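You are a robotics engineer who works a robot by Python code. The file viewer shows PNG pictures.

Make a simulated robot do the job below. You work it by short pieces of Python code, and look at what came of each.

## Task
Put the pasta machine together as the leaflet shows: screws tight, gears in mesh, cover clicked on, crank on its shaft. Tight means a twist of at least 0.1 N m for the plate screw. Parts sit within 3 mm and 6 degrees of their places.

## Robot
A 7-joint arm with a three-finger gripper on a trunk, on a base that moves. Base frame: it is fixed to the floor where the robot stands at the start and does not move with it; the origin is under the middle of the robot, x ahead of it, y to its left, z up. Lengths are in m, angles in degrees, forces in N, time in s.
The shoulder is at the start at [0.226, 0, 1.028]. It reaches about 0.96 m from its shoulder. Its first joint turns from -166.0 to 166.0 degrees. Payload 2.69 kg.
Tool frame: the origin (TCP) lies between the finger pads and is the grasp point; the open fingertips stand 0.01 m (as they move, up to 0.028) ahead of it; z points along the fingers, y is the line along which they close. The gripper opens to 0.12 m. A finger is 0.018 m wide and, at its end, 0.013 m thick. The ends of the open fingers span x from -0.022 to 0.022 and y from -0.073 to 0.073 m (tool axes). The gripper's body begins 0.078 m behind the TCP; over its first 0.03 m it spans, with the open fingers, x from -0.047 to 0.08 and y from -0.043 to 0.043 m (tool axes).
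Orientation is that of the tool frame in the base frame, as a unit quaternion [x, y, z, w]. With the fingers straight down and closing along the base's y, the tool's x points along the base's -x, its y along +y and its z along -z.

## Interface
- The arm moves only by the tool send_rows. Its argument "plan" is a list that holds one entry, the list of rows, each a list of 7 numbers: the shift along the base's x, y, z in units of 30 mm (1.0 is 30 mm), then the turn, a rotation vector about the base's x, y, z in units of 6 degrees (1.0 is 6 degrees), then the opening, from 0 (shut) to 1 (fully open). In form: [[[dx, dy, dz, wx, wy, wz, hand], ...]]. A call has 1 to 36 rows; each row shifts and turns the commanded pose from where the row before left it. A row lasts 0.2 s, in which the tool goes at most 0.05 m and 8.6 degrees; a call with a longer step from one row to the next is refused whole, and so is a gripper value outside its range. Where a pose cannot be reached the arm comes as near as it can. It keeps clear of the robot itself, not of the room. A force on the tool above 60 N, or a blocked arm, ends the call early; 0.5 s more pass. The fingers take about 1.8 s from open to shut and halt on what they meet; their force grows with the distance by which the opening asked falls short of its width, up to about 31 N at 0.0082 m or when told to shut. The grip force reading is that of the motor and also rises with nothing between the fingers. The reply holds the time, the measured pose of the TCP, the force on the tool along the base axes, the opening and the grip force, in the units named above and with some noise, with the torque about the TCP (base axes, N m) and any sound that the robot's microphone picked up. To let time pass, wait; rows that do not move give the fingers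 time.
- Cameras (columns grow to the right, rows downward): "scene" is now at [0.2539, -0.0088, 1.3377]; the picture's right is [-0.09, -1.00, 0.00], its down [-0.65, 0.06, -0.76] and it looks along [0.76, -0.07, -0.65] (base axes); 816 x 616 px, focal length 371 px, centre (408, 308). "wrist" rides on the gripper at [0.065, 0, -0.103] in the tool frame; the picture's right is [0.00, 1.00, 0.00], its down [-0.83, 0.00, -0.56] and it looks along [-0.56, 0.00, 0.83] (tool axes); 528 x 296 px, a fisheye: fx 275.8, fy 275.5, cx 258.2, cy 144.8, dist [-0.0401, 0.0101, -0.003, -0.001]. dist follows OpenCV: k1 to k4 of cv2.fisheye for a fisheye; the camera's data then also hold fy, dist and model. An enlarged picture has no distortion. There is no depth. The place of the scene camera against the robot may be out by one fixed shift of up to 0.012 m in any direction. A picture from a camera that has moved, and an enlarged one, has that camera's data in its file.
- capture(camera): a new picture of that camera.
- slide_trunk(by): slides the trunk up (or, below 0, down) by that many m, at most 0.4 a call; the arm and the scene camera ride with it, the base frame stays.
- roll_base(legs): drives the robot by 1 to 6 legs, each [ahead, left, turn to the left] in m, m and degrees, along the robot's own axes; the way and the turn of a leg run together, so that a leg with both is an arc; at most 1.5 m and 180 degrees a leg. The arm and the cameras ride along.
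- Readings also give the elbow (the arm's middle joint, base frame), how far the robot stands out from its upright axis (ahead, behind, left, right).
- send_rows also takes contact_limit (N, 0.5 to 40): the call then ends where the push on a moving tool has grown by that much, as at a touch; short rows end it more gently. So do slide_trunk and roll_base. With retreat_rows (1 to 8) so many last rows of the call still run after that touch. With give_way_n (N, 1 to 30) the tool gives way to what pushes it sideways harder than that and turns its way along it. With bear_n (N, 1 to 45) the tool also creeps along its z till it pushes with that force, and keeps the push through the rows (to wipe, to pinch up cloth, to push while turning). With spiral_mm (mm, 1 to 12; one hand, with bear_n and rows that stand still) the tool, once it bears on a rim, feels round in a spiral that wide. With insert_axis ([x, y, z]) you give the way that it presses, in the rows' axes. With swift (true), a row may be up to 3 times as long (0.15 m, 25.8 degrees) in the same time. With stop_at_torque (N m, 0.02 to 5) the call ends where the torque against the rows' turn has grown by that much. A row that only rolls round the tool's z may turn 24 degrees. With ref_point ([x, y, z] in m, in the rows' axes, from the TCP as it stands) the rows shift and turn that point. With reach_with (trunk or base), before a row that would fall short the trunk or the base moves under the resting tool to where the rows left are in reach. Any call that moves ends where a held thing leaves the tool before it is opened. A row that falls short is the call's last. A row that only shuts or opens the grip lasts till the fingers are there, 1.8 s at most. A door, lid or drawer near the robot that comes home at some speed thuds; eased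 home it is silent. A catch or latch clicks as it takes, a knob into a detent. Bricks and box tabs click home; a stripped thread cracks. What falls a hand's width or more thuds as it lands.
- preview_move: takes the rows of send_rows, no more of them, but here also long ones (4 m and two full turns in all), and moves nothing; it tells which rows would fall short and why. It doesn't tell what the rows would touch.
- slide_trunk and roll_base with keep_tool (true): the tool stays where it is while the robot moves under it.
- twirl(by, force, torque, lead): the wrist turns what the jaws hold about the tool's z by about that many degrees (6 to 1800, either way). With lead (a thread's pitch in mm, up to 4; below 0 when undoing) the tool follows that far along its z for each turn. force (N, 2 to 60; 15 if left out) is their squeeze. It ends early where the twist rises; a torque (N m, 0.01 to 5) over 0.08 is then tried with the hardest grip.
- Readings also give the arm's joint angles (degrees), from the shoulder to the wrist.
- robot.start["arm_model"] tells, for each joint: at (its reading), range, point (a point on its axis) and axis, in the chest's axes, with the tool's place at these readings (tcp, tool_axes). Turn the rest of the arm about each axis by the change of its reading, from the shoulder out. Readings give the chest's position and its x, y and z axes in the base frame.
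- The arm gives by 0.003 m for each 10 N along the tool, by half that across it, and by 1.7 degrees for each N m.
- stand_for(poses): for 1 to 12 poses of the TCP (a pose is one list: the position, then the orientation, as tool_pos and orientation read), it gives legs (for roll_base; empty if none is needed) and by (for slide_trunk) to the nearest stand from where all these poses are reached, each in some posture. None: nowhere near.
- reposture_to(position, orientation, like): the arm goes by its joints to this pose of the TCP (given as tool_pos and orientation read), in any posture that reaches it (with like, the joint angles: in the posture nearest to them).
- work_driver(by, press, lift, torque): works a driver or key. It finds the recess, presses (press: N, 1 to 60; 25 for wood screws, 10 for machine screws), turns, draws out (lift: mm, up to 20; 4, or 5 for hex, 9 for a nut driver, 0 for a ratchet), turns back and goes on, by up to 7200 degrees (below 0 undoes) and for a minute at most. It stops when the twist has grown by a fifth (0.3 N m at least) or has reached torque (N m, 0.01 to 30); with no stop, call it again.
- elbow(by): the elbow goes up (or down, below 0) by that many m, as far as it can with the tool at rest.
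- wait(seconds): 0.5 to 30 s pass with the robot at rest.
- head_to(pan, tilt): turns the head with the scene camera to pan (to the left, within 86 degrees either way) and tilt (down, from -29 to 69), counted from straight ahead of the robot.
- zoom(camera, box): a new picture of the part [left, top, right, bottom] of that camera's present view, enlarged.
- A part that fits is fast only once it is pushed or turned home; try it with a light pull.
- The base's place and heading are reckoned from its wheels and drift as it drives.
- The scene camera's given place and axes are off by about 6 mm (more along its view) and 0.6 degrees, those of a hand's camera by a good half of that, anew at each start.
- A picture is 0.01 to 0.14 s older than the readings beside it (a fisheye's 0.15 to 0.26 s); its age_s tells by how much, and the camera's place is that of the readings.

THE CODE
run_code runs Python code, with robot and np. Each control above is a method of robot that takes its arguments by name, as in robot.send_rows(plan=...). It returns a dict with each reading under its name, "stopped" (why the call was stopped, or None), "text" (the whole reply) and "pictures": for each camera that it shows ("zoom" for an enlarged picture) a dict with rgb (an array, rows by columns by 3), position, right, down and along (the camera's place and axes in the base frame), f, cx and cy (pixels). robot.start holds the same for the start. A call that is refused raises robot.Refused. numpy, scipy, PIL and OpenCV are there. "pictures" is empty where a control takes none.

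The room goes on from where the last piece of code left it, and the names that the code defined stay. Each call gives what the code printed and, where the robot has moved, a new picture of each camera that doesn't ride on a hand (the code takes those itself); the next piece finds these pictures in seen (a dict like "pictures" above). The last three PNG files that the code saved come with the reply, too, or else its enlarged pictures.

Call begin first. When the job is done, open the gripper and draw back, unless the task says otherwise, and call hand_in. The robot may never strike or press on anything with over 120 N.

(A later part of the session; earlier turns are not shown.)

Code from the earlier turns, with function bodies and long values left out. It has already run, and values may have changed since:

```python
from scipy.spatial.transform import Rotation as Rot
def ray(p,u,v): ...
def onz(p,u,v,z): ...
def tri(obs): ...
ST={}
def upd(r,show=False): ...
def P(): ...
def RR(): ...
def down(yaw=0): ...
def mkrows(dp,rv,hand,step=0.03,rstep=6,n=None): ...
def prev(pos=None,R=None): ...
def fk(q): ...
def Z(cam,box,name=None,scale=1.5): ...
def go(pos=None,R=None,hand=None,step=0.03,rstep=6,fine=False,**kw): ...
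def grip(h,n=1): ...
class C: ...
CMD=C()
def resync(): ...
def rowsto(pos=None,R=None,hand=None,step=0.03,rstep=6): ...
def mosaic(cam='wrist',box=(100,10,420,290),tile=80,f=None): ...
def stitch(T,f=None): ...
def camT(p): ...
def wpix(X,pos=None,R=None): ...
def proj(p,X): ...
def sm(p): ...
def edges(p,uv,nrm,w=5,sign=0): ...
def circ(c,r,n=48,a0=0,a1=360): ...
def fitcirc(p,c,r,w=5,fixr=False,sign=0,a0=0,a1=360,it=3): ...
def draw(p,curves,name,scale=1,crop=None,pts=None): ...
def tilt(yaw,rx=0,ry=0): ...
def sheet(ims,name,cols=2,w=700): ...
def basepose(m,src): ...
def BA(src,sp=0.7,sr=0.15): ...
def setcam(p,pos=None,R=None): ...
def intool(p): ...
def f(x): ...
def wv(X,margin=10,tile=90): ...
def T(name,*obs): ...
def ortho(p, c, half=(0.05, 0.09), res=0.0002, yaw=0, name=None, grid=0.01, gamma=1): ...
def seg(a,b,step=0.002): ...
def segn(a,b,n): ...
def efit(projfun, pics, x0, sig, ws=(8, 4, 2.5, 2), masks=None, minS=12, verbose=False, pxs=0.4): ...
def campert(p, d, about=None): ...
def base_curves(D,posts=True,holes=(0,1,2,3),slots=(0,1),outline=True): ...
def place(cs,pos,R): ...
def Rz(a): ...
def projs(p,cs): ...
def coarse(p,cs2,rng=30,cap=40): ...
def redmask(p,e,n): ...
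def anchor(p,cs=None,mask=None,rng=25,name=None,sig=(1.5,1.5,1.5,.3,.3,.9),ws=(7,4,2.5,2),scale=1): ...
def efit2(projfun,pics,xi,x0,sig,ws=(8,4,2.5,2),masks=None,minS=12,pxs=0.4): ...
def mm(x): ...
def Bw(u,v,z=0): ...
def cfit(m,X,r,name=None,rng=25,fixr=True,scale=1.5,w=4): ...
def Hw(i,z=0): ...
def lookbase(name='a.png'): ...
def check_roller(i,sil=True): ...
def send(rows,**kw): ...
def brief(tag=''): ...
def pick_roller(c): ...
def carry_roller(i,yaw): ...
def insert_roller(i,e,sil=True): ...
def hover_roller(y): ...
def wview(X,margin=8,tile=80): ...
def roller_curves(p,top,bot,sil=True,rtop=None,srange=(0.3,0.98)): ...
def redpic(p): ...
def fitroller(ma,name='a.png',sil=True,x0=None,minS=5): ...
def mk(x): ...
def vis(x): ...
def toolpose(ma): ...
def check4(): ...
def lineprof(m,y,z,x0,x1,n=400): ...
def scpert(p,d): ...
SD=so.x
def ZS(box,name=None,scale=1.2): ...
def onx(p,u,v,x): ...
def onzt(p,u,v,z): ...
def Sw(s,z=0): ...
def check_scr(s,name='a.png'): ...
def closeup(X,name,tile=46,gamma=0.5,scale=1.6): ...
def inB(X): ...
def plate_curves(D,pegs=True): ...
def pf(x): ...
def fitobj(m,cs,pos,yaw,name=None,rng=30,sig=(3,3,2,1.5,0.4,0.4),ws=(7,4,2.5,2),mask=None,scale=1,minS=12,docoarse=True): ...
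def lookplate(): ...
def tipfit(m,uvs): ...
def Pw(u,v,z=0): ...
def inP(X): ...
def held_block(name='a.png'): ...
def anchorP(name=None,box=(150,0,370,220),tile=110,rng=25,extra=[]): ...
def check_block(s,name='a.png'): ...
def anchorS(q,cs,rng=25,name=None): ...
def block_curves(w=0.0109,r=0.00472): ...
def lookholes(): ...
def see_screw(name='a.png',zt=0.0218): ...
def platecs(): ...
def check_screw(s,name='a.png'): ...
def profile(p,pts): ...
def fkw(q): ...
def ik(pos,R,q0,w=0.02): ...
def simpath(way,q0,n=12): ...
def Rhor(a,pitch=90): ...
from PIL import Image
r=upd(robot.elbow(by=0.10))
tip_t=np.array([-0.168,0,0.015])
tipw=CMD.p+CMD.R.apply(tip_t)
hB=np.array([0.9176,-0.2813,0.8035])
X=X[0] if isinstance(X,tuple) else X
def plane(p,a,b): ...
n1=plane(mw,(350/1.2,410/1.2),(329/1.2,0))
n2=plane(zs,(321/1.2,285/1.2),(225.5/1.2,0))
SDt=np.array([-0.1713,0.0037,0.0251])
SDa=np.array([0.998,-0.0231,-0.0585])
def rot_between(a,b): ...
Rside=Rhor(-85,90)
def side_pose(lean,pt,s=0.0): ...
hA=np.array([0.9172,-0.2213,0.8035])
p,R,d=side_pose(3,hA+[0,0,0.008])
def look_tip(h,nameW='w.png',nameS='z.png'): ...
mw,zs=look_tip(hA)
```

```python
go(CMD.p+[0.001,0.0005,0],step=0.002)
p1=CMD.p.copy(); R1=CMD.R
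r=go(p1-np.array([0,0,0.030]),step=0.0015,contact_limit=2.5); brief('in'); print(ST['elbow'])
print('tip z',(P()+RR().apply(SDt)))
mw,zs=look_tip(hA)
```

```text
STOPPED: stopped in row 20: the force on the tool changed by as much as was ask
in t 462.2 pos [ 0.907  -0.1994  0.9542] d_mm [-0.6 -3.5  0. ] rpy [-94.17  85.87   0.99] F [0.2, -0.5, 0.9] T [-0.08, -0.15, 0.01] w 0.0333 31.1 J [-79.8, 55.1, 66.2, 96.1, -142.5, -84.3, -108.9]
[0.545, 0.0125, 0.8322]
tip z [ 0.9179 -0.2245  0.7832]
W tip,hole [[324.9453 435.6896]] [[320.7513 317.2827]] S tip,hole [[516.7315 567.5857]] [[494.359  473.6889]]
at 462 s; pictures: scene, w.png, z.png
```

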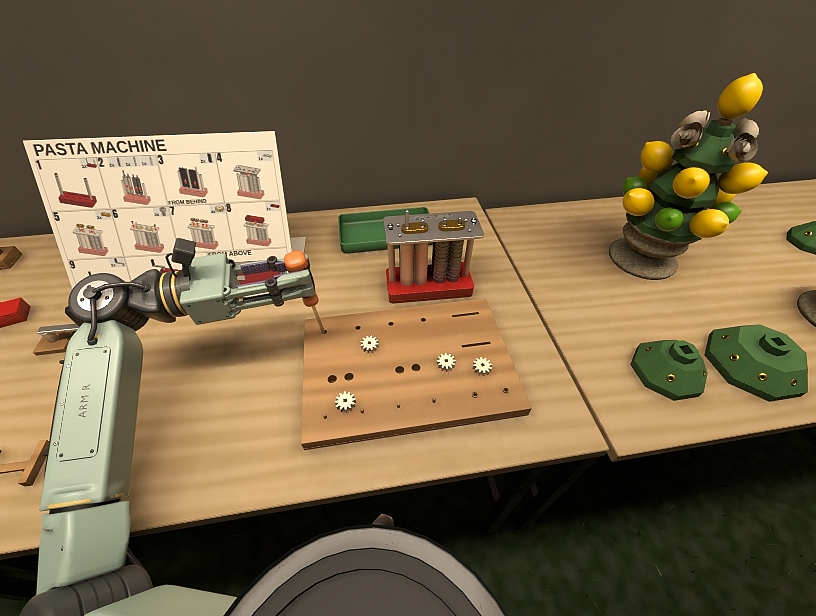

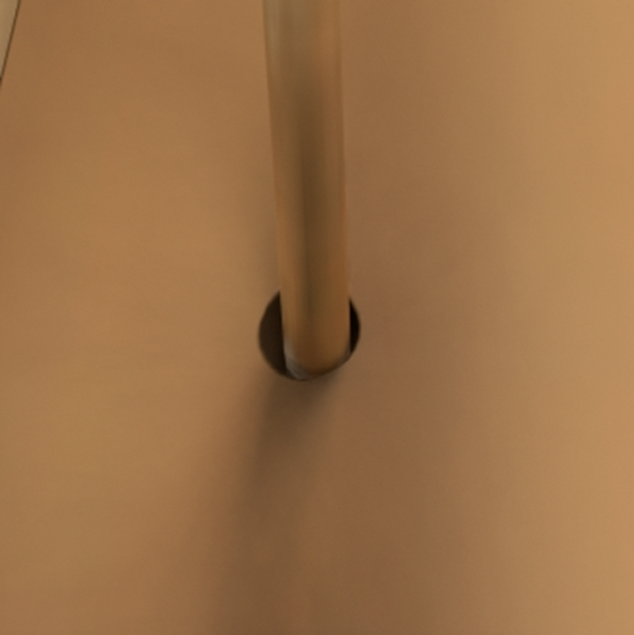

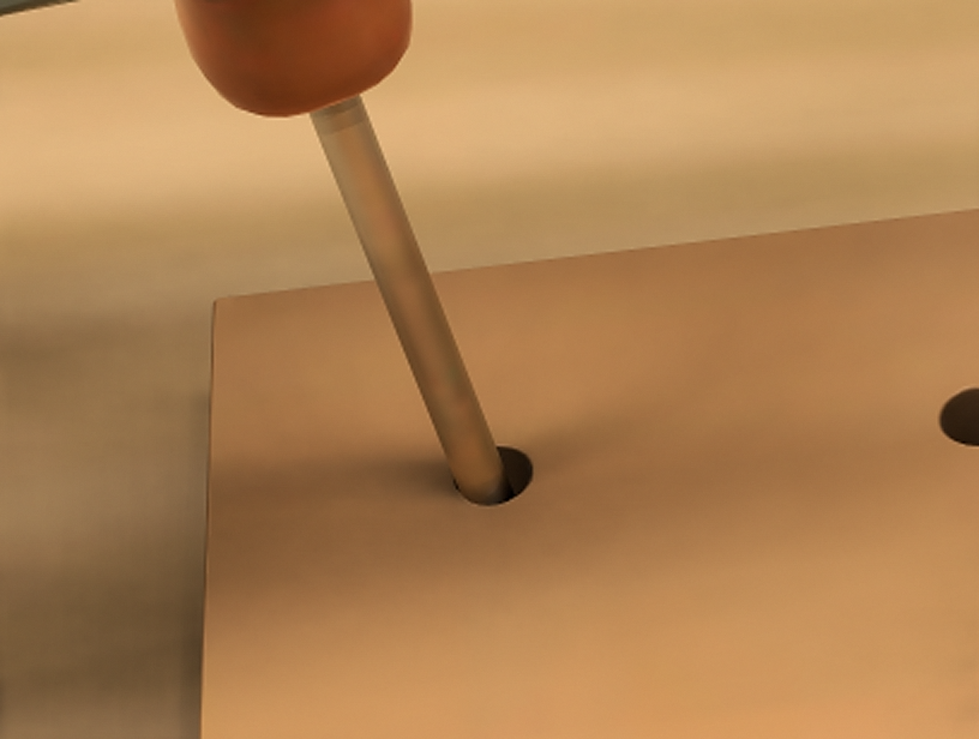

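```python
CMD.p=np.array([p1[0],p1[1],CMD.p[2]]); CMD.R=R1
r=upd(robot.elbow(by=0.05)); brief('elb'); print(ST['elbow'])
piv=CMD.p+CMD.R.apply(SDt+0.010*SDa)+np.array([0.0004,-0.0008,0.0003]); print(piv)
p,R,d=side_pose(8,piv,0.010)
go(p,R,step=0.003,rstep=1,contact_limit=3); brief('lean'); print(ST['elbow'])
SIDE=(CMD.p.copy(),CMD.R)
grip(0.31,2); brief('open37')
w1=robot.capture(camera='wrist')['pictures']['wrist']
grip(0.37,3); brief('open44')
w=robot.capture(camera='wrist')['pictures']['wrist']
Image.fromarray(np.vstack([w1['rgb'],w['rgb']])).resize((1056,1184)).save('w.png')
zs=ZS([250,230,390,350],'z.png')
```

```text
elb t 463.1 pos [ 0.9069 -0.1994  0.9542] d_mm [-0.7 -3.5  0. ] rpy [-95.79  85.98  -0.75] F [-0.5, 0.3, 0.0] T [-0.06, -0.03, -0.02] w 0.0333 30.9 J [-83.5, 64.2, 76.8, 96.1, -152.4, -79.0, -100.8]
[0.5327, 0.0428, 0.874]
[ 0.9181 -0.221   0.7934]
STOPPED: stopped in row 4: the force on the tool changed by as much as was asked; the commanded pose now lies on the row's line, as far along as the tool got
lean t 464.4 pos [ 0.901  -0.1994  0.9543] d_mm [0. 0. 0.] rpy [-94.31  83.98   1.03] F [-1.6, 0.0, 0.4] T [-0.02, 0.07, -0.03] w 0.0333 31.5 J [-83.6, 60.7, 73.9, 97.2, -148.9, -80.3, -101.8]
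[0.5282, 0.032, 0.8571]
  NOTE: ['mean force: [-0.11, 0.36, -0.16]']
open37 t 465.1 pos [ 0.901  -0.1993  0.9542] d_mm [ 0.   0.1 -0.1] rpy [-95.26  83.52   0.19] F [-0.7, -0.1, -0.4] T [0.02, -0.02, -0.03] w 0.0373 0.0 J [-83.5, 60.5, 73.8, 97.2, -148.9, -80.4, -101.4]
  NOTE: ['mean force: [-0.39, 0.1, 0.08]']
open44 t 466.2 pos [ 0.901  -0.1994  0.9543] d_mm [0. 0. 0.] rpy [-95.26  83.52   0.19] F [-0.1, 0.2, -0.6] T [0.01, -0.01, 0.01] w 0.0437 0.1 J [-83.6, 60.5, 73.8, 97.2, -148.9, -80.4, -101.4]
at 466 s; pictures: scene, w.png, z.png
```

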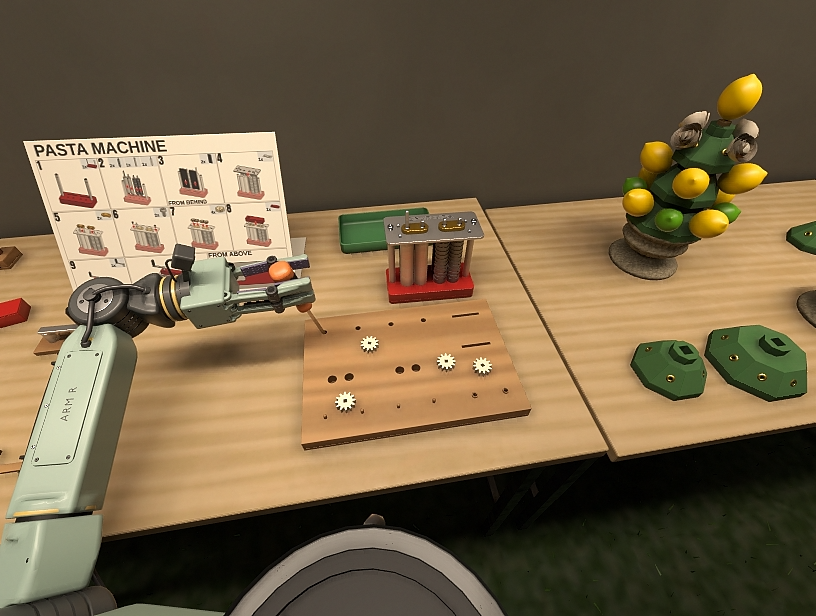

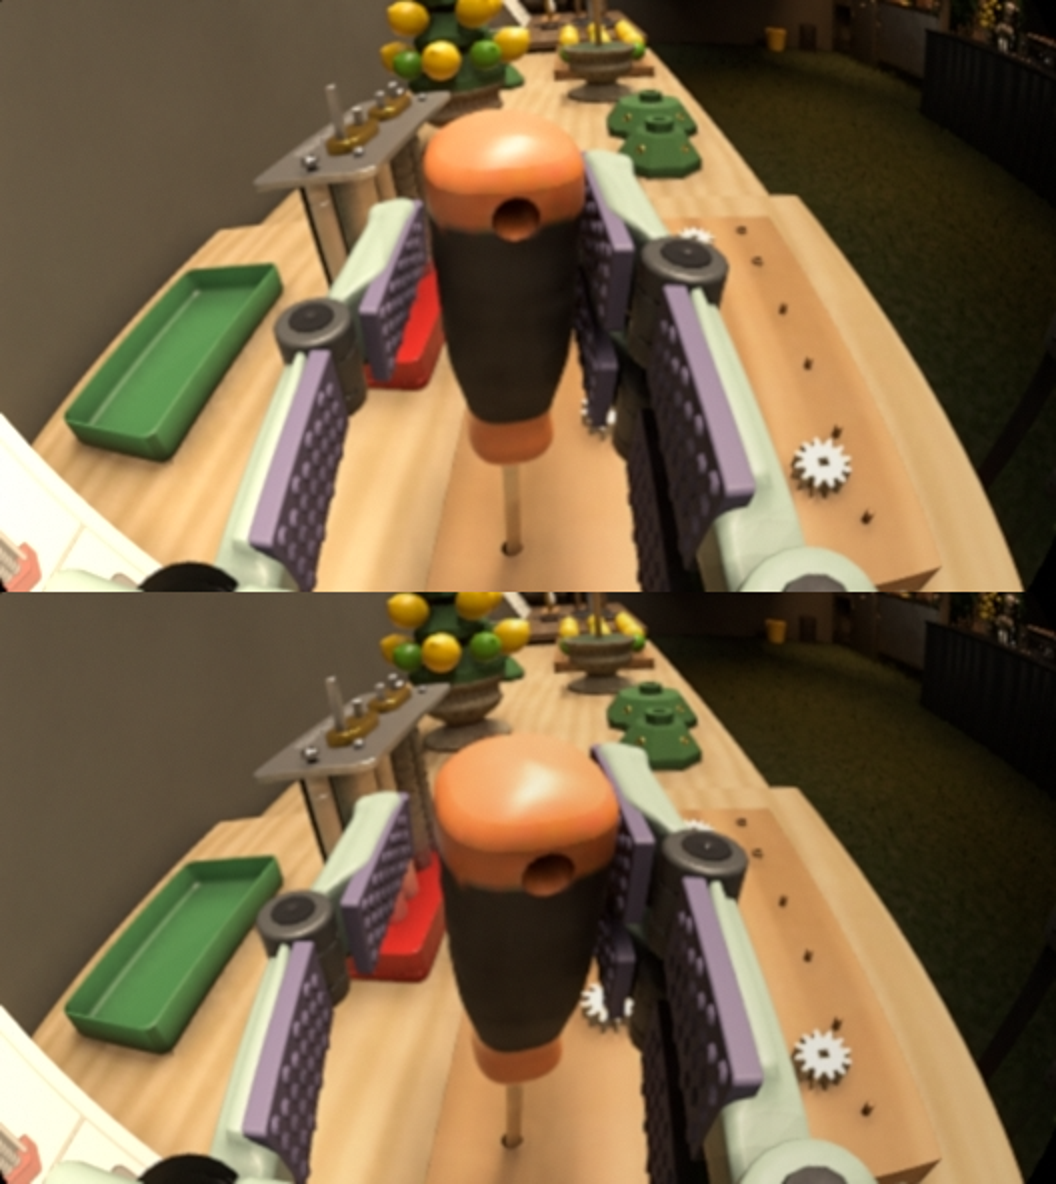

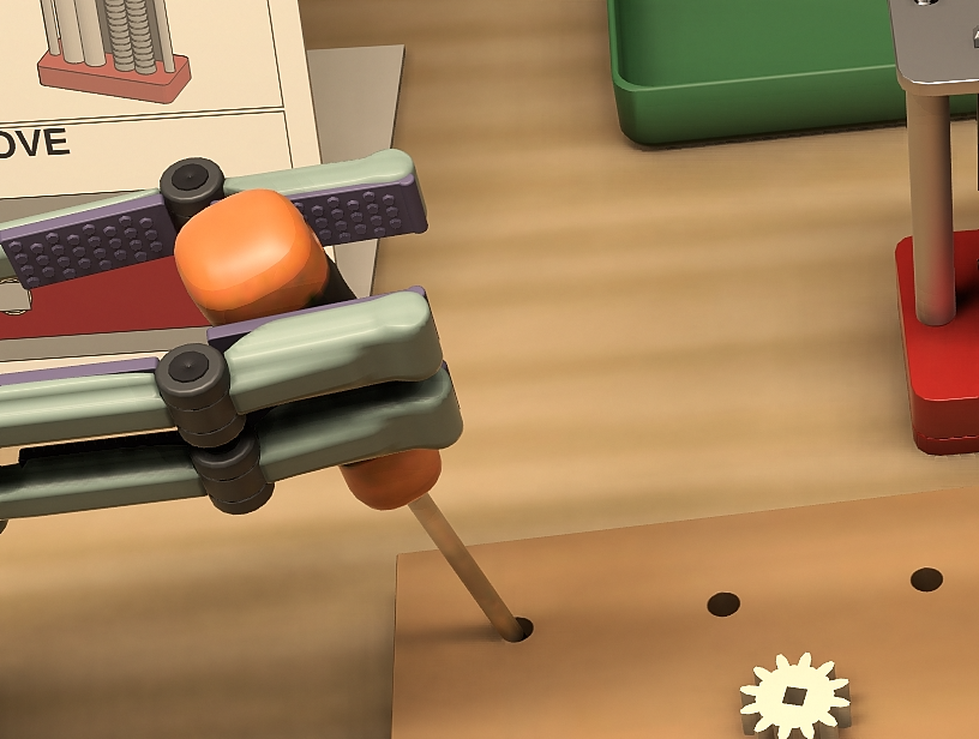

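```python
grip(0.45,3); brief('open54')
w1=robot.capture(camera='wrist')['pictures']['wrist']
grip(0.53,3); brief('open64')
w=robot.capture(camera='wrist')['pictures']['wrist']
Image.fromarray(np.vstack([w1['rgb'],w['rgb']])).resize((1056,1184)).save('w.png')
zs=ZS([250,230,390,350],'z.png')
```

```text
NOTE: ['mean force: [-0.05, -0.09, 0.08]']
open54 t 467.2 pos [ 0.901  -0.1994  0.9543] d_mm [0. 0. 0.] rpy [-95.26  83.52   0.19] F [-0.1, 0.4, 0.4] T [0.0, 0.03, 0.02] w 0.0538 0.1 J [-83.5, 60.5, 73.8, 97.2, -148.9, -80.4, -101.4]
  NOTE: ['mean force: [-0.01, -0.23, -0.16]']
open64 t 468.2 pos [ 0.901  -0.1994  0.9543] d_mm [0. 0. 0.] rpy [-95.26  83.52   0.19] F [0.5, 0.8, -0.8] T [-0.02, -0.02, -0.01] w 0.0631 0.1 J [-83.6, 60.5, 73.8, 97.2, -148.9, -80.4, -101.4]
at 468 s; pictures: scene, w.png, z.png
```

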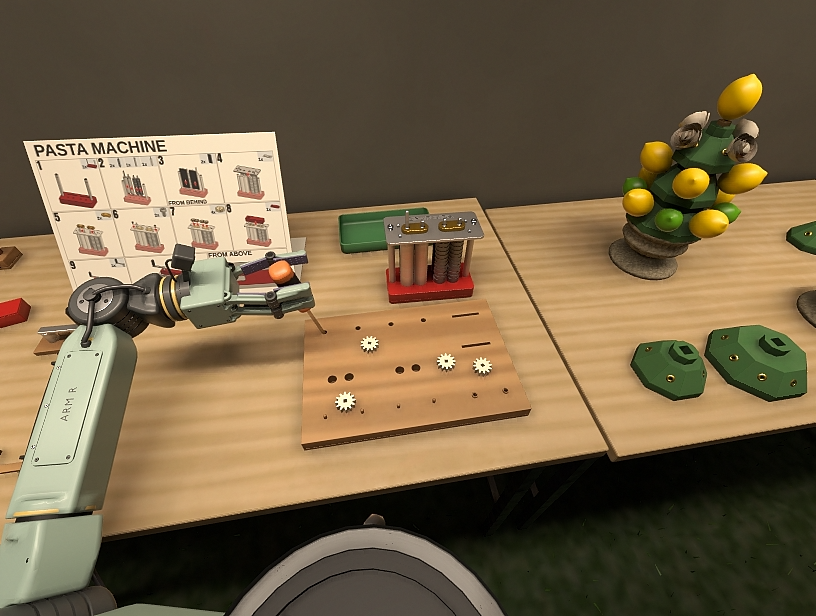

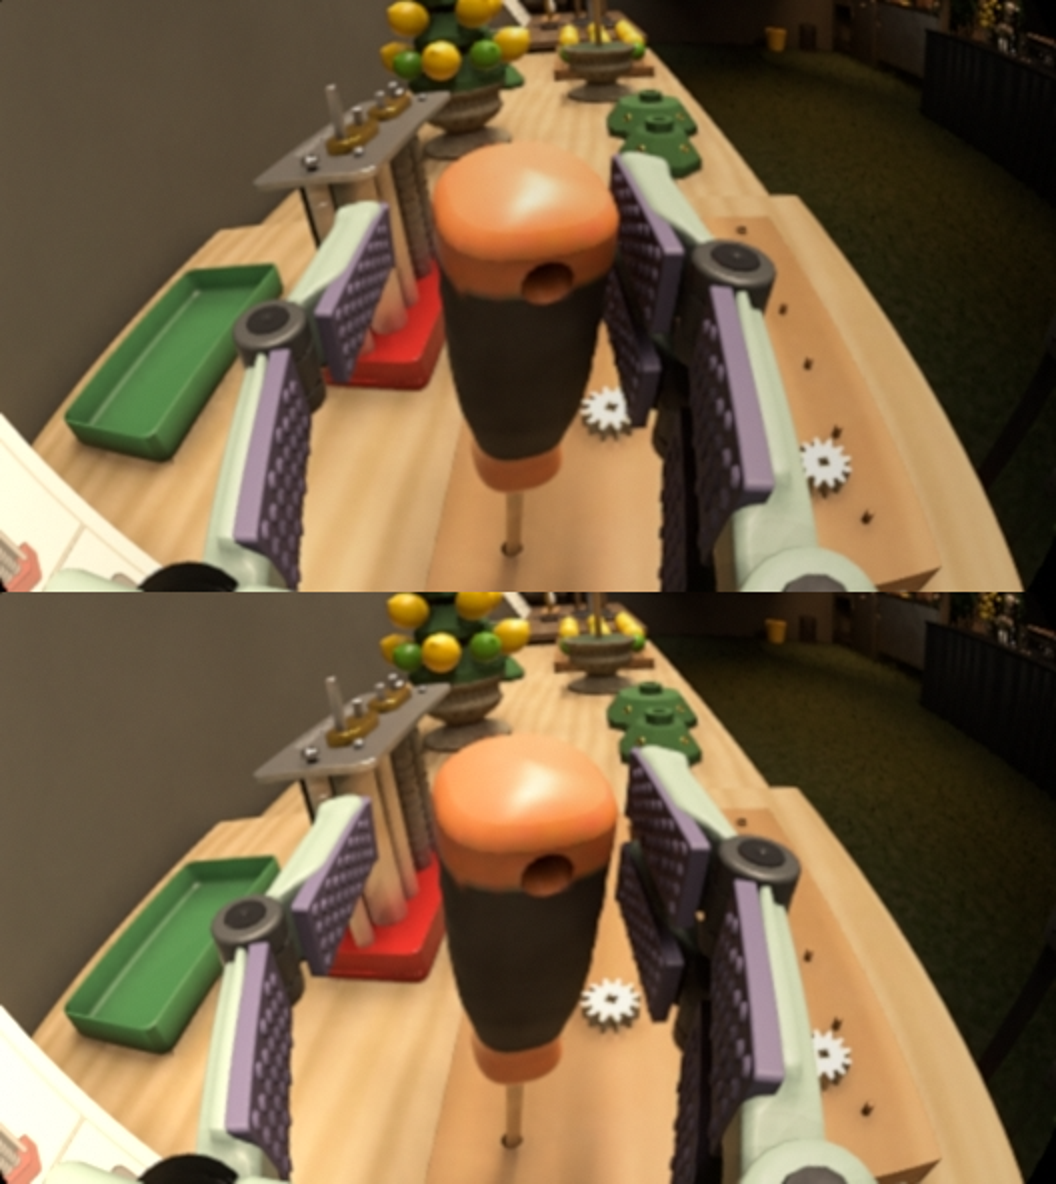

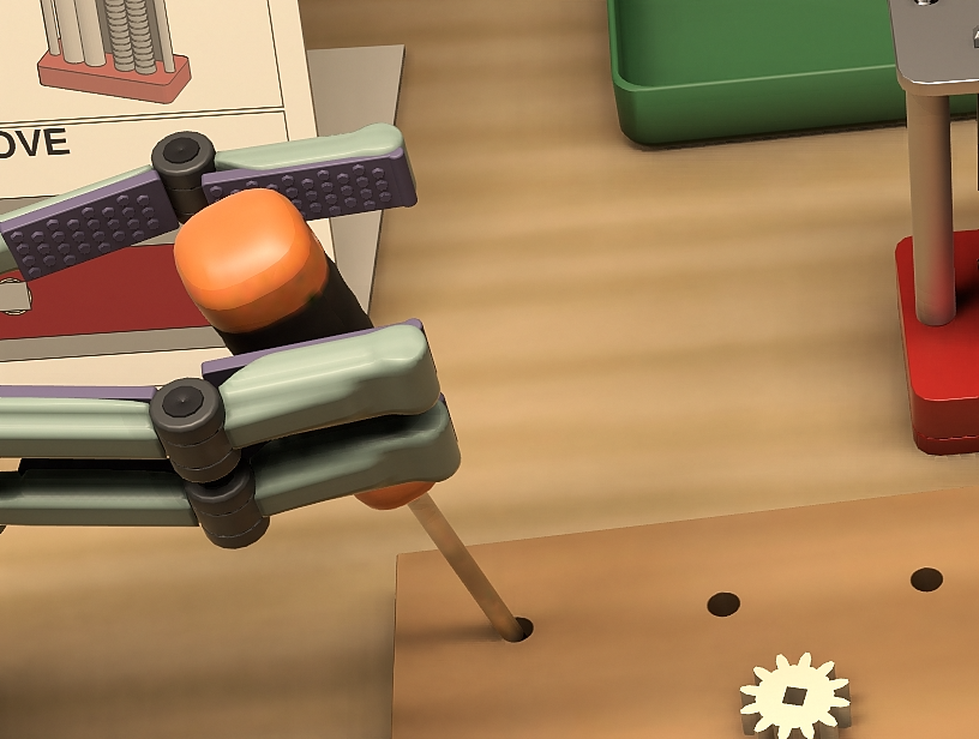

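```python
grip(0.66)
tz=CMD.R.apply([0,0,1]); print(tz)
go(CMD.p-0.03*tz+[0,0,0.01],step=0.01); go(CMD.p-0.05*tz+[0,0,0.03],step=0.015); brief('back'); print(ST['elbow'])
butt=np.array([0.893,-0.19,0.985])
mw=closeup([butt+[0,0,0.02],hA,butt+[0.03,0,0],butt-[0.03,0,0]],'w.png',tile=90,gamma=0.8,scale=1.0)
print(mw['rgb'].shape)
zs=ZS([230,240,370,345],'z.png')
```

```text
NOTE: ['mean force: [0.21, 0.32, 0.06]']
[ 0.0926 -0.9957  0.0079]
back t 471.5 pos [ 0.8937 -0.1179  0.9934] d_mm [ 0.1  1.8 -0.3] rpy [-95.26  83.52   0.19] F [-0.4, 0.4, -1.0] T [-0.01, 0.02, 0.03] w 0.0795 0.0 J [-80.6, 60.6, 60.6, 86.7, -148.0, -93.4, -107.2]
[0.5437, 0.0336, 0.8642]
(983, 545, 3)
at 472 s; pictures: scene, w.png, z.png
```

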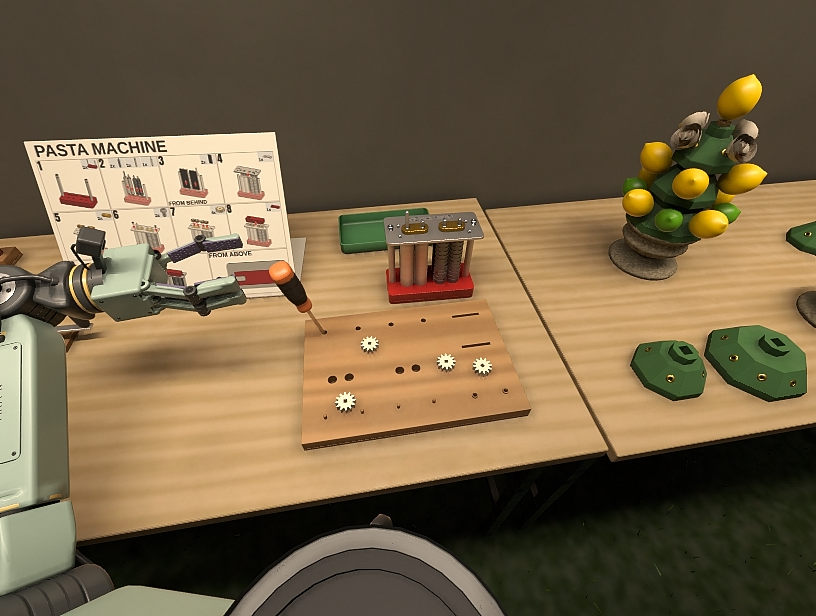

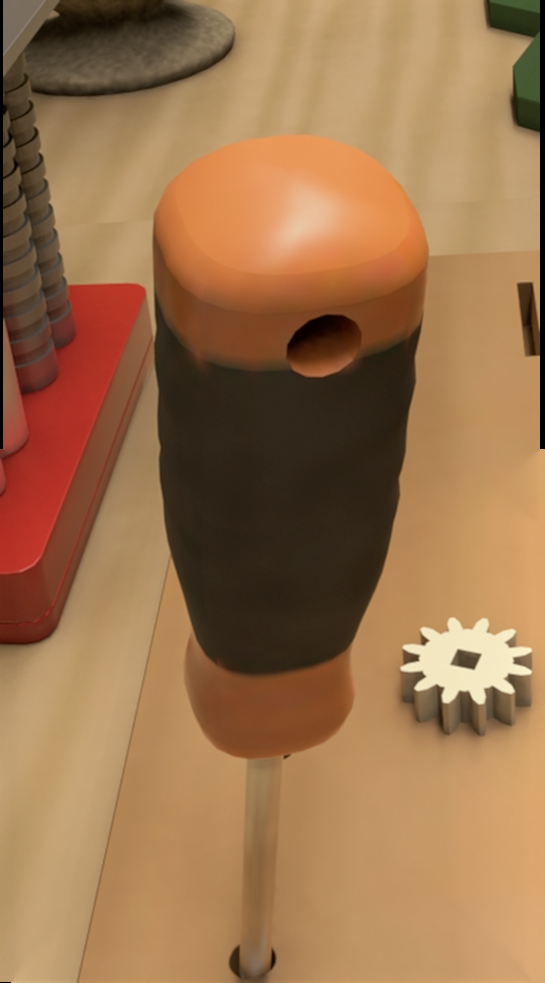

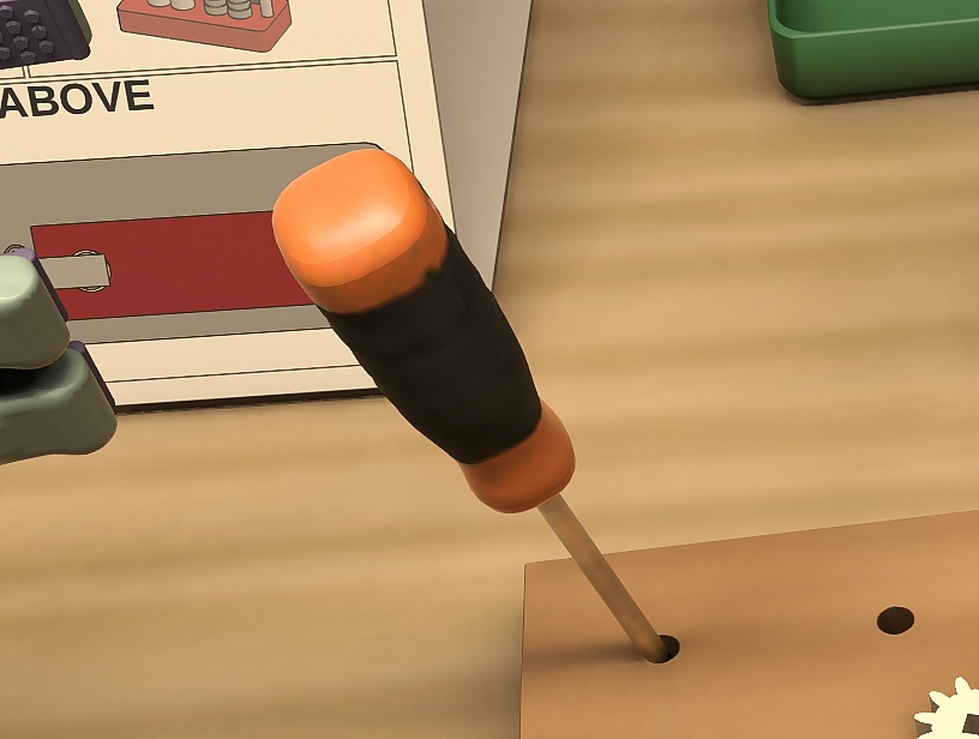

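```python
n1=plane(mw,(255.5,962),(291,240)); n2=plane(zs,(657/1.2,650/1.2),(353/1.2,224/1.2))
d=np.cross(n1,n2); d/=np.linalg.norm(d); d*=np.sign(d[2]); print('axis',d,np.degrees(np.arccos(d[2])))
print(tri([(mw,255.5,962),(zs,657/1.2,650/1.2)]))
# butt top centre
print(tri([(mw,293,200),(zs,342/1.2,205/1.2)]))
SDd=d.copy(); tipS=hA+np.array([0,0,0])+np.array([d[0],d[1],0])/np.hypot(d[0],d[1])*0.0016-d*0.0205/d[2]
print('tip',tipS,'butt',tipS+0.205*d)
def coax(d,yaw): return rot_between([0,0,1],d)*down(yaw)
Rc=coax(SDd,25)
pa=tipS+(0.205+0.06)*SDd; print(pa)
way=[(CMD.p.copy(),CMD.R),([0.87,-0.08,1.05],Rhor(-85,45)),([0.85,-0.10,1.06],coax(SDd,95)),([0.86,-0.14,1.06],Rc),(pa,Rc),(tipS+0.177*SDd,Rc)]
simpath(way,ST['joint angles'])
```

```text
axis [-0.1322  0.1793  0.9749] 12.872968181448309
(array([ 0.9141, -0.2204,  0.8062]), [np.float64(0.35), np.float64(0.35)])
(array([ 0.89  , -0.1883,  0.9837]), [np.float64(0.33), np.float64(0.33)])
tip [ 0.919  -0.2238  0.783 ] butt [ 0.8919 -0.187   0.9828]
[ 0.884  -0.1763  1.0413]
   [ 0.87 -0.08  1.05] [ -82.   90.   61.   87. -135. -104. -117.] err 0.0 elbow [0.54 0.07 1.04]
   [ 0.85 -0.1   1.06] [ -86.  105.   60.  104. -119. -102. -124.] err 0.0 elbow [0.52 0.06 1.13]
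   [ 0.86 -0.14  1.06] [ -76.   97.   54.  106. -113. -109.  -64.] err 0.0 elbow [0.57 0.06 1.09]
   [ 0.884  -0.1763  1.0413] [ -72.   97.   57.  107. -111. -106.  -68.] err 0.0 elbow [0.6  0.05 1.09]
   [ 0.8956 -0.192   0.9556] [ -72.   90.   65.  114. -103. -100.  -69.] err 0.0 elbow [0.6  0.05 1.04]
at 472 s; pictures: none, as the robot has not moved
```

```python
butt=np.array([0.8908,-0.1879,0.9835]); sh=np.array([0.9153,-0.2208,0.8050]); SDd=(butt-sh)/np.linalg.norm(butt-sh); print(SDd)
Rc=coax(SDd,25)
go([0.87,-0.08,1.05],Rhor(-85,45),rstep=5); brief('a'); print(ST['elbow'])
go([0.85,-0.10,1.06],coax(SDd,95),rstep=6); brief('b'); print(ST['elbow'])
go([0.86,-0.14,1.06],Rc,rstep=7); brief('c'); print(ST['elbow'])
go(butt+0.055*SDd,step=0.015,hand=0.55); brief('d'); print(ST['elbow'])
mw=closeup([butt+[0,0,0.01],hA,butt+[0.03,0,0],butt-[0.03,0,0],butt+[0,0.03,0],butt-[0,0.03,0]],'w0.png',tile=90,gamma=0.8,scale=1.0)
def sdcurves(butt,d,R):
    cs=[seg(butt-0.205*d,butt)]
    for s,r in ((0.012,0.017),(0.05,0.017)):
        cs.append(np.array([butt-s*d+R.apply([r*np.cos(t),r*np.sin(t),0]) for t in np.linspace(0,2*np.pi,60)]))
    return cs
draw(mw,sdcurves(butt,SDd,Rc),'w.png',scale=1.3)
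zs=ZS([230,200,370,345],'z.png')
```

```text
[-0.1338  0.1796  0.9746]
a t 474.0 pos [ 0.8717 -0.0791  1.0489] d_mm [ 1.7  0.9 -1.1] rpy [-0.14 44.93 94.33] F [0.9, 0.7, 1.0] T [-0.01, 0.01, -0.01] w 0.0795 0.1 J [-81.9, 89.1, 60.6, 86.9, -133.5, -104.8, -116.5]
[0.5402, 0.0727, 1.0415]
b t 475.6 pos [ 0.8518 -0.097   1.0582] d_mm [ 1.8  3.  -1.8] rpy [-7.28 10.83 94.04] F [0.8, 1.0, -0.3] T [-0.03, -0.02, 0.01] w 0.0795 0.1 J [-87.5, 107.1, 62.4, 104.4, -120.8, -99.1, -121.8]
[0.5058, 0.0602, 1.1486]
c t 478.0 pos [ 0.8608 -0.1403  1.0593] d_mm [ 0.8 -0.3 -0.7] rpy [-12.85  -2.83  24.84] F [0.7, 0.6, 0.4] T [0.02, 0.01, 0.02] w 0.0795 0.0 J [-81.5, 104.4, 59.9, 106.5, -118.6, -100.8, -59.5]
[0.5401, 0.057, 1.1329]
d t 479.1 pos [ 0.8847 -0.176   1.0377] d_mm [1.3 2.  0.6] rpy [-12.85  -2.83  24.84] F [0.9, 0.4, 0.6] T [-0.02, 0.0, 0.01] w 0.0662 0.1 J [-76.3, 104.2, 63.0, 107.5, -116.2, -97.6, -63.9]
[0.5732, 0.0483, 1.1318]
at 479 s; pictures: scene, w0.png, w.png, z.png
```

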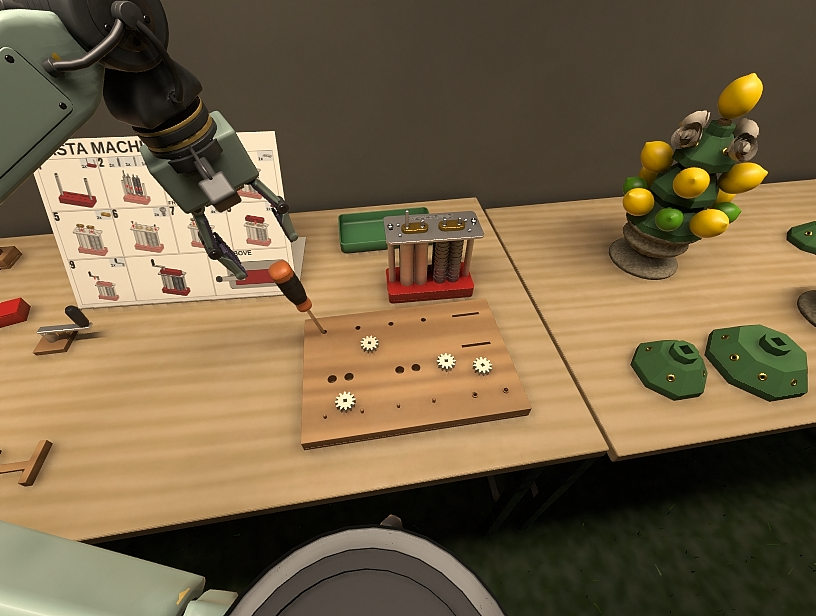

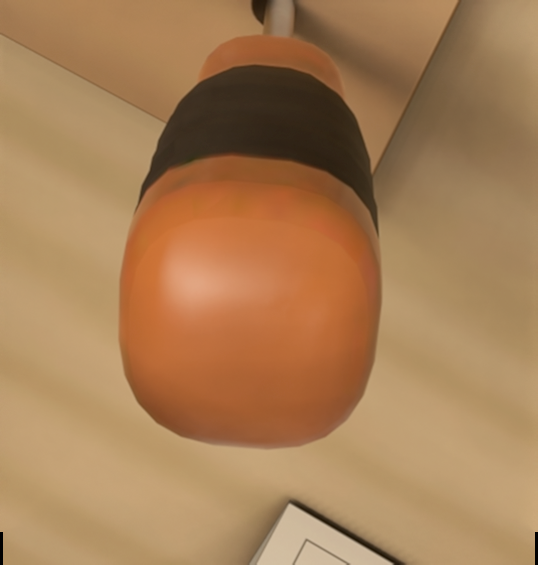

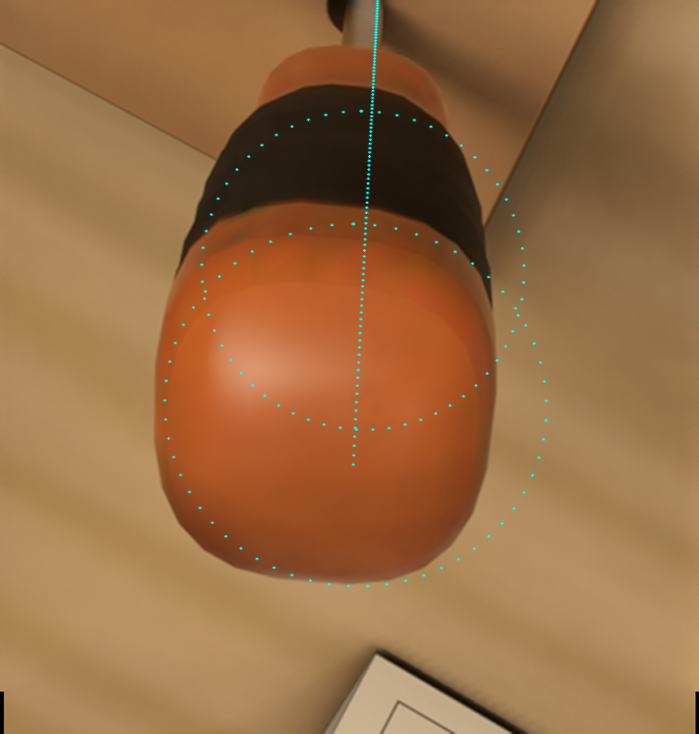

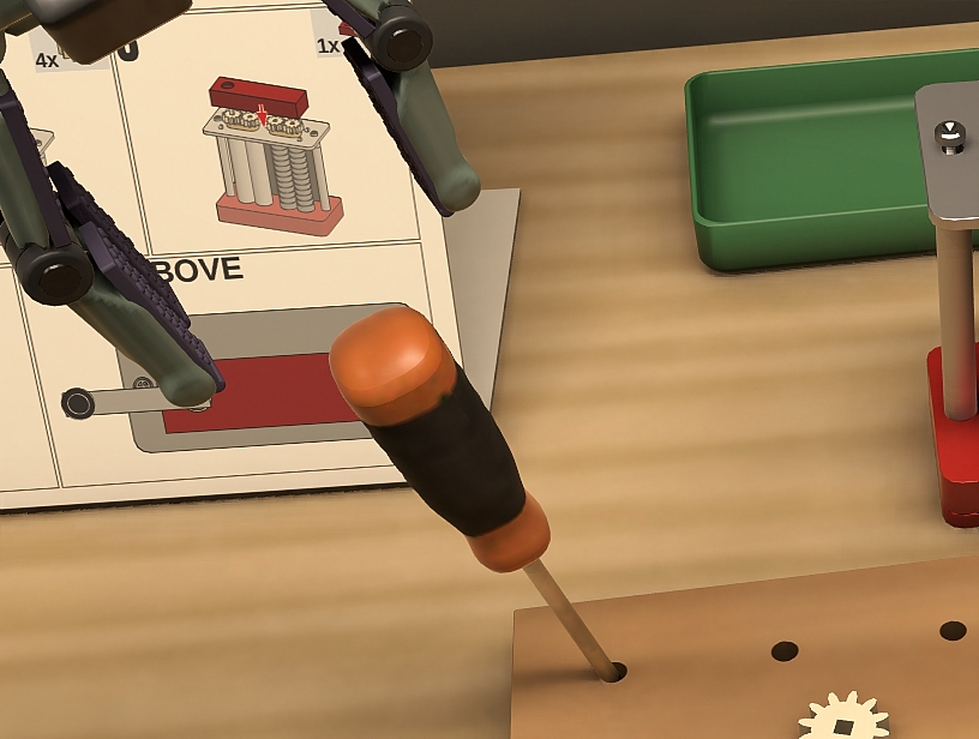

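```python
ty=Rc.apply([0,1,0]); tx=Rc.apply([1,0,0])
pc=butt-0.028*SDd-0.0026*ty+0.001*tx
go(pc+0.05*SDd,step=0.015)
go(pc,step=0.008,contact_limit=3); brief('round')
def tw(x,y,z): return CMD.p+CMD.R.apply(np.array([x,y,z])/1000)
def hview(name):
    m=wv([tw(0,-25,-30),tw(0,25,-30),tw(-20,0,-30),tw(10,0,177),tw(0,0,177)],margin=4,tile=90)
    m['rgb']=np.clip(255*(m['rgb']/255.)**0.7,0,255).astype('uint8')
    cs=[seg(tw(0,0,-28),tw(0,0,177)),seg(tw(0,-3,80),tw(0,-3,177)),seg(tw(0,3,80),tw(0,3,177))]
    for z in (-16,20): cs.append(np.array([tw(16*np.cos(t),16*np.sin(t),z) for t in np.linspace(0,2*np.pi,60)]))
    draw(m,cs,name,scale=1); return m
m25=hview('w25.png'); C25=(CMD.p.copy(),CMD.R)
go(R=coax(SDd,-65),rstep=8,contact_limit=3); brief('yaw-65')
m65=hview('w65.png'); C65=(CMD.p.copy(),CMD.R)
zs=ZS([230,200,370,345],'z.png')
```

```text
round t 482.5 pos [ 0.8954 -0.1938  0.9562] d_mm [ 0.7  1.9 -0.5] rpy [-12.8   -2.59  24.92] F [0.8, 0.1, 0.4] T [0.0, 0.01, -0.01] w 0.0662 0.1 J [-75.6, 98.8, 71.3, 114.3, -108.6, -90.2, -66.6]
yaw-65 t 485.4 pos [ 0.8959 -0.1939  0.9558] d_mm [ 1.2  1.8 -0.9] rpy [  2.67 -12.63 -65.47] F [-0.1, 0.2, -0.6] T [0.01, -0.01, 0.01] w 0.0662 0.0 J [-72.0, 91.1, 65.4, 113.6, -103.7, -99.3, 20.9]
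at 485 s; pictures: scene, w25.png, w65.png, z.png
```

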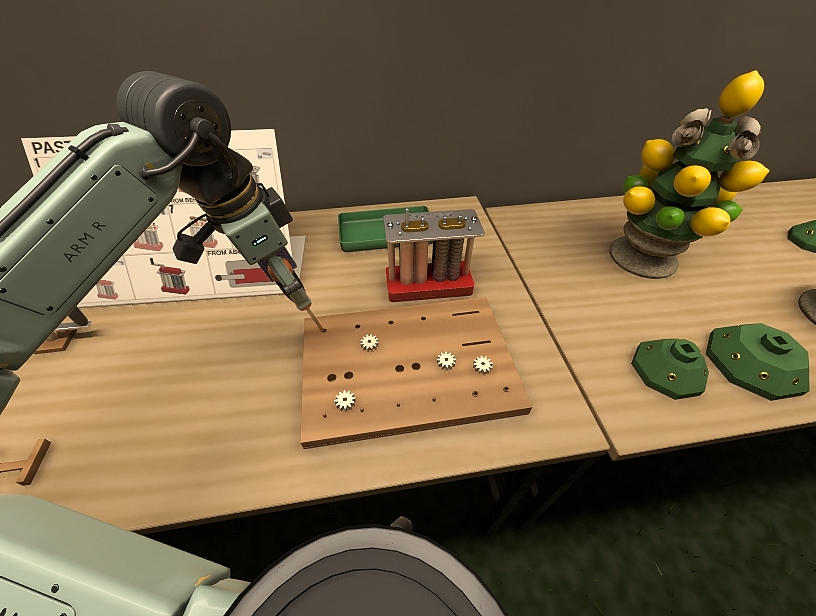

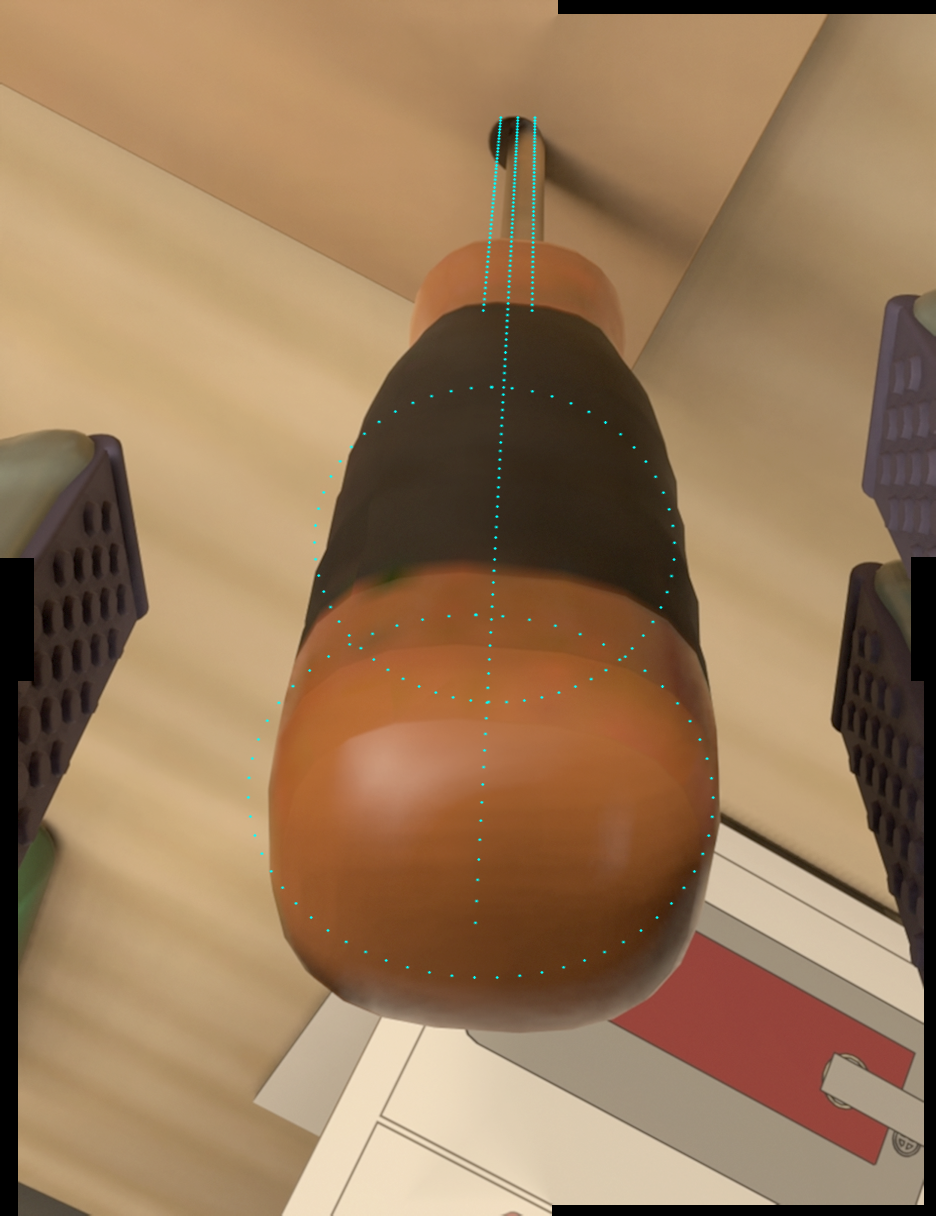

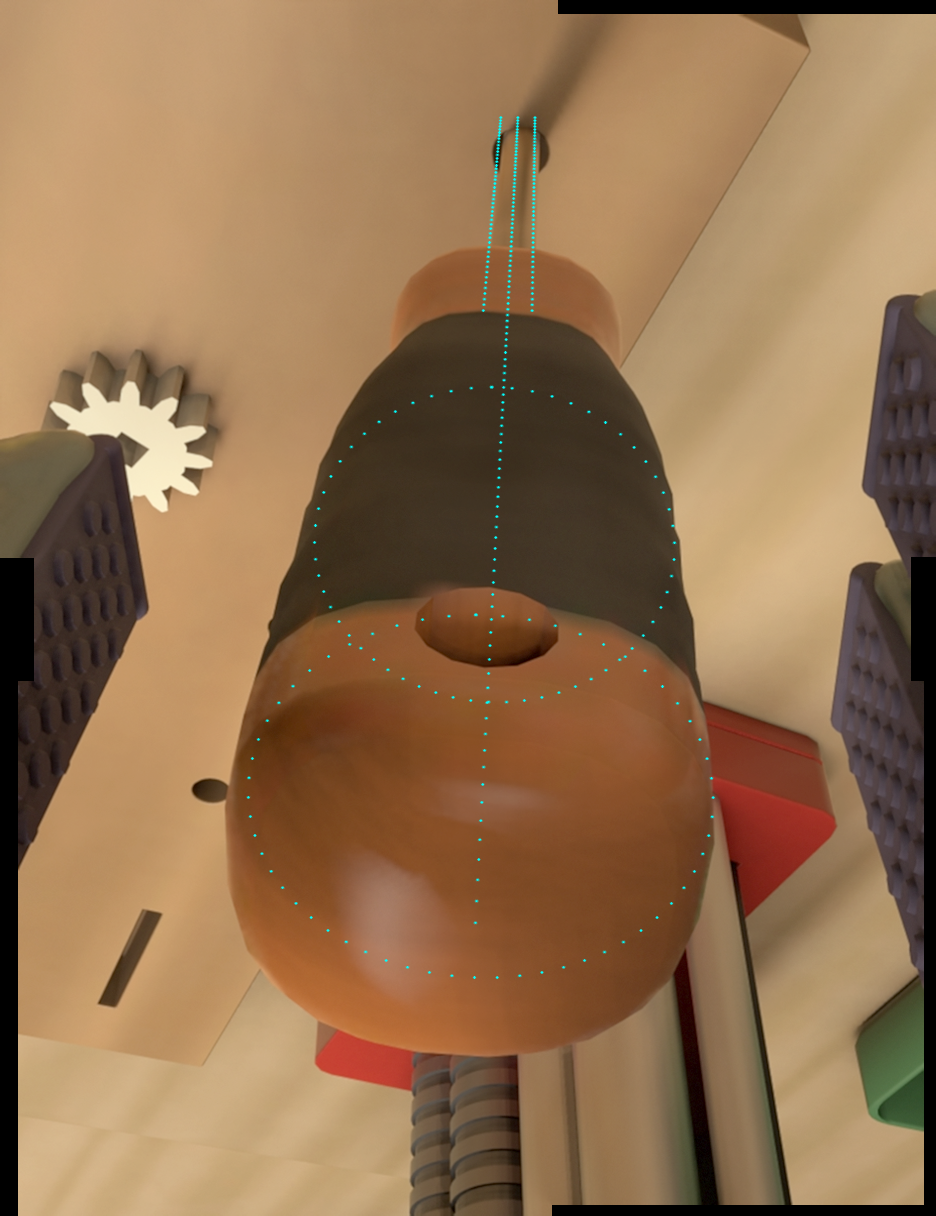

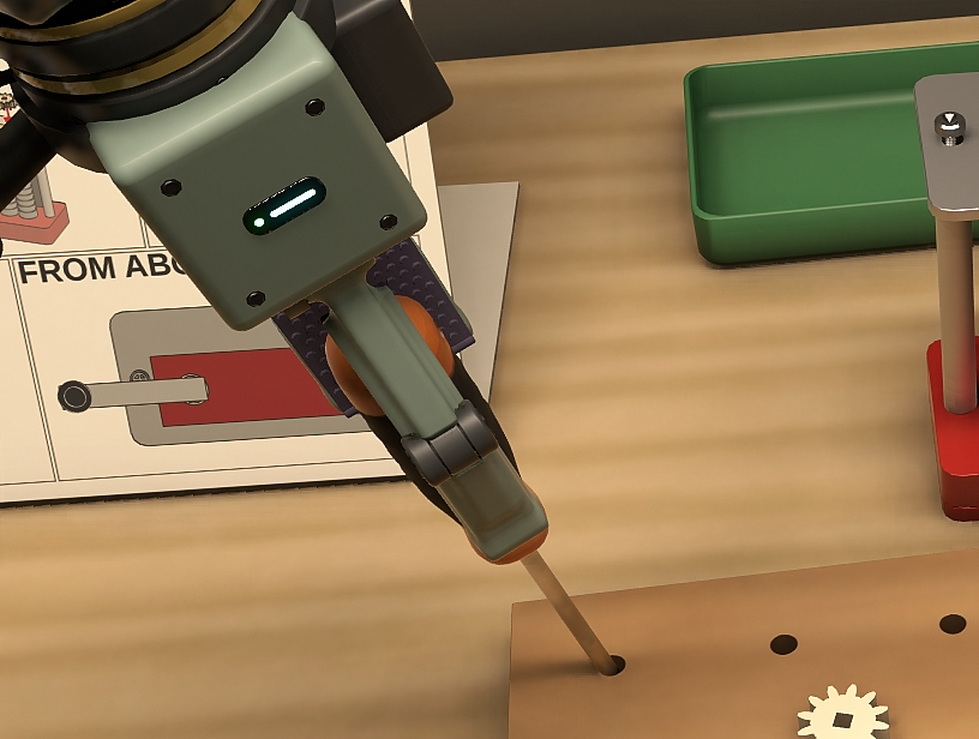

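```python
go(tw(1.1,-0.6,0),step=0.002); brief('corr')
grip(0.32); brief('near')
grip(0.0,2); brief('shut')
COAX=(CMD.p.copy(),CMD.R)
mg=hview('wg.png')
go(CMD.p+0.012*SDd,step=0.002,contact_limit=6); brief('out12')
go(CMD.p+0.025*SDd,step=0.004,contact_limit=6); brief('out')
mg2=hview('wg2.png')
```

```text
corr t 486.0 pos [ 0.895  -0.1937  0.9559] d_mm [ 1.3  1.2 -0.6] rpy [  2.68 -12.62 -65.57] F [0.0, -0.7, 0.2] T [-0.03, 0.01, 0.01] w 0.0662 0.1 J [-72.1, 91.1, 65.4, 113.8, -103.8, -99.3, 20.9]
  NOTE: ['mean force: [0.13, -0.25, -0.05]']
near t 486.8 pos [ 0.8949 -0.1937  0.956 ] d_mm [ 1.2  1.2 -0.5] rpy [  2.68 -12.62 -65.57] F [0.3, 0.6, 0.2] T [0.01, 0.01, 0.02] w 0.038 0.0 J [-72.1, 91.1, 65.3, 113.8, -103.8, -99.3, 20.9]
  NOTE: ['mean force: [0.16, 0.14, -0.09]']
shut t 487.8 pos [ 0.8949 -0.1937  0.956 ] d_mm [ 1.2  1.2 -0.5] rpy [  2.68 -12.62 -65.57] F [0.1, 0.5, -0.3] T [0.0, -0.02, 0.01] w 0.0324 30.9 J [-72.1, 91.1, 65.4, 113.8, -103.8, -99.3, 20.9]
out12 t 489.4 pos [ 0.8933 -0.1922  0.9666] d_mm [ 1.2  0.6 -1.6] rpy [  2.74 -12.72 -65.58] F [0.0, 0.6, -1.3] T [-0.03, -0.05, -0.01] w 0.0324 31.3 J [-72.2, 91.7, 64.0, 113.3, -104.8, -100.2, 20.9]
out t 491.2 pos [ 0.8901 -0.1867  0.9926] d_mm [1.3 1.6 0.1] rpy [  2.74 -12.72 -65.58] F [-0.4, 0.0, -0.6] T [-0.02, -0.04, -0.02] w 0.0324 30.5 J [-73.5, 96.2, 63.7, 111.6, -108.9, -99.1, 22.2]
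at 491 s; pictures: scene, wg.png, wg2.png
```

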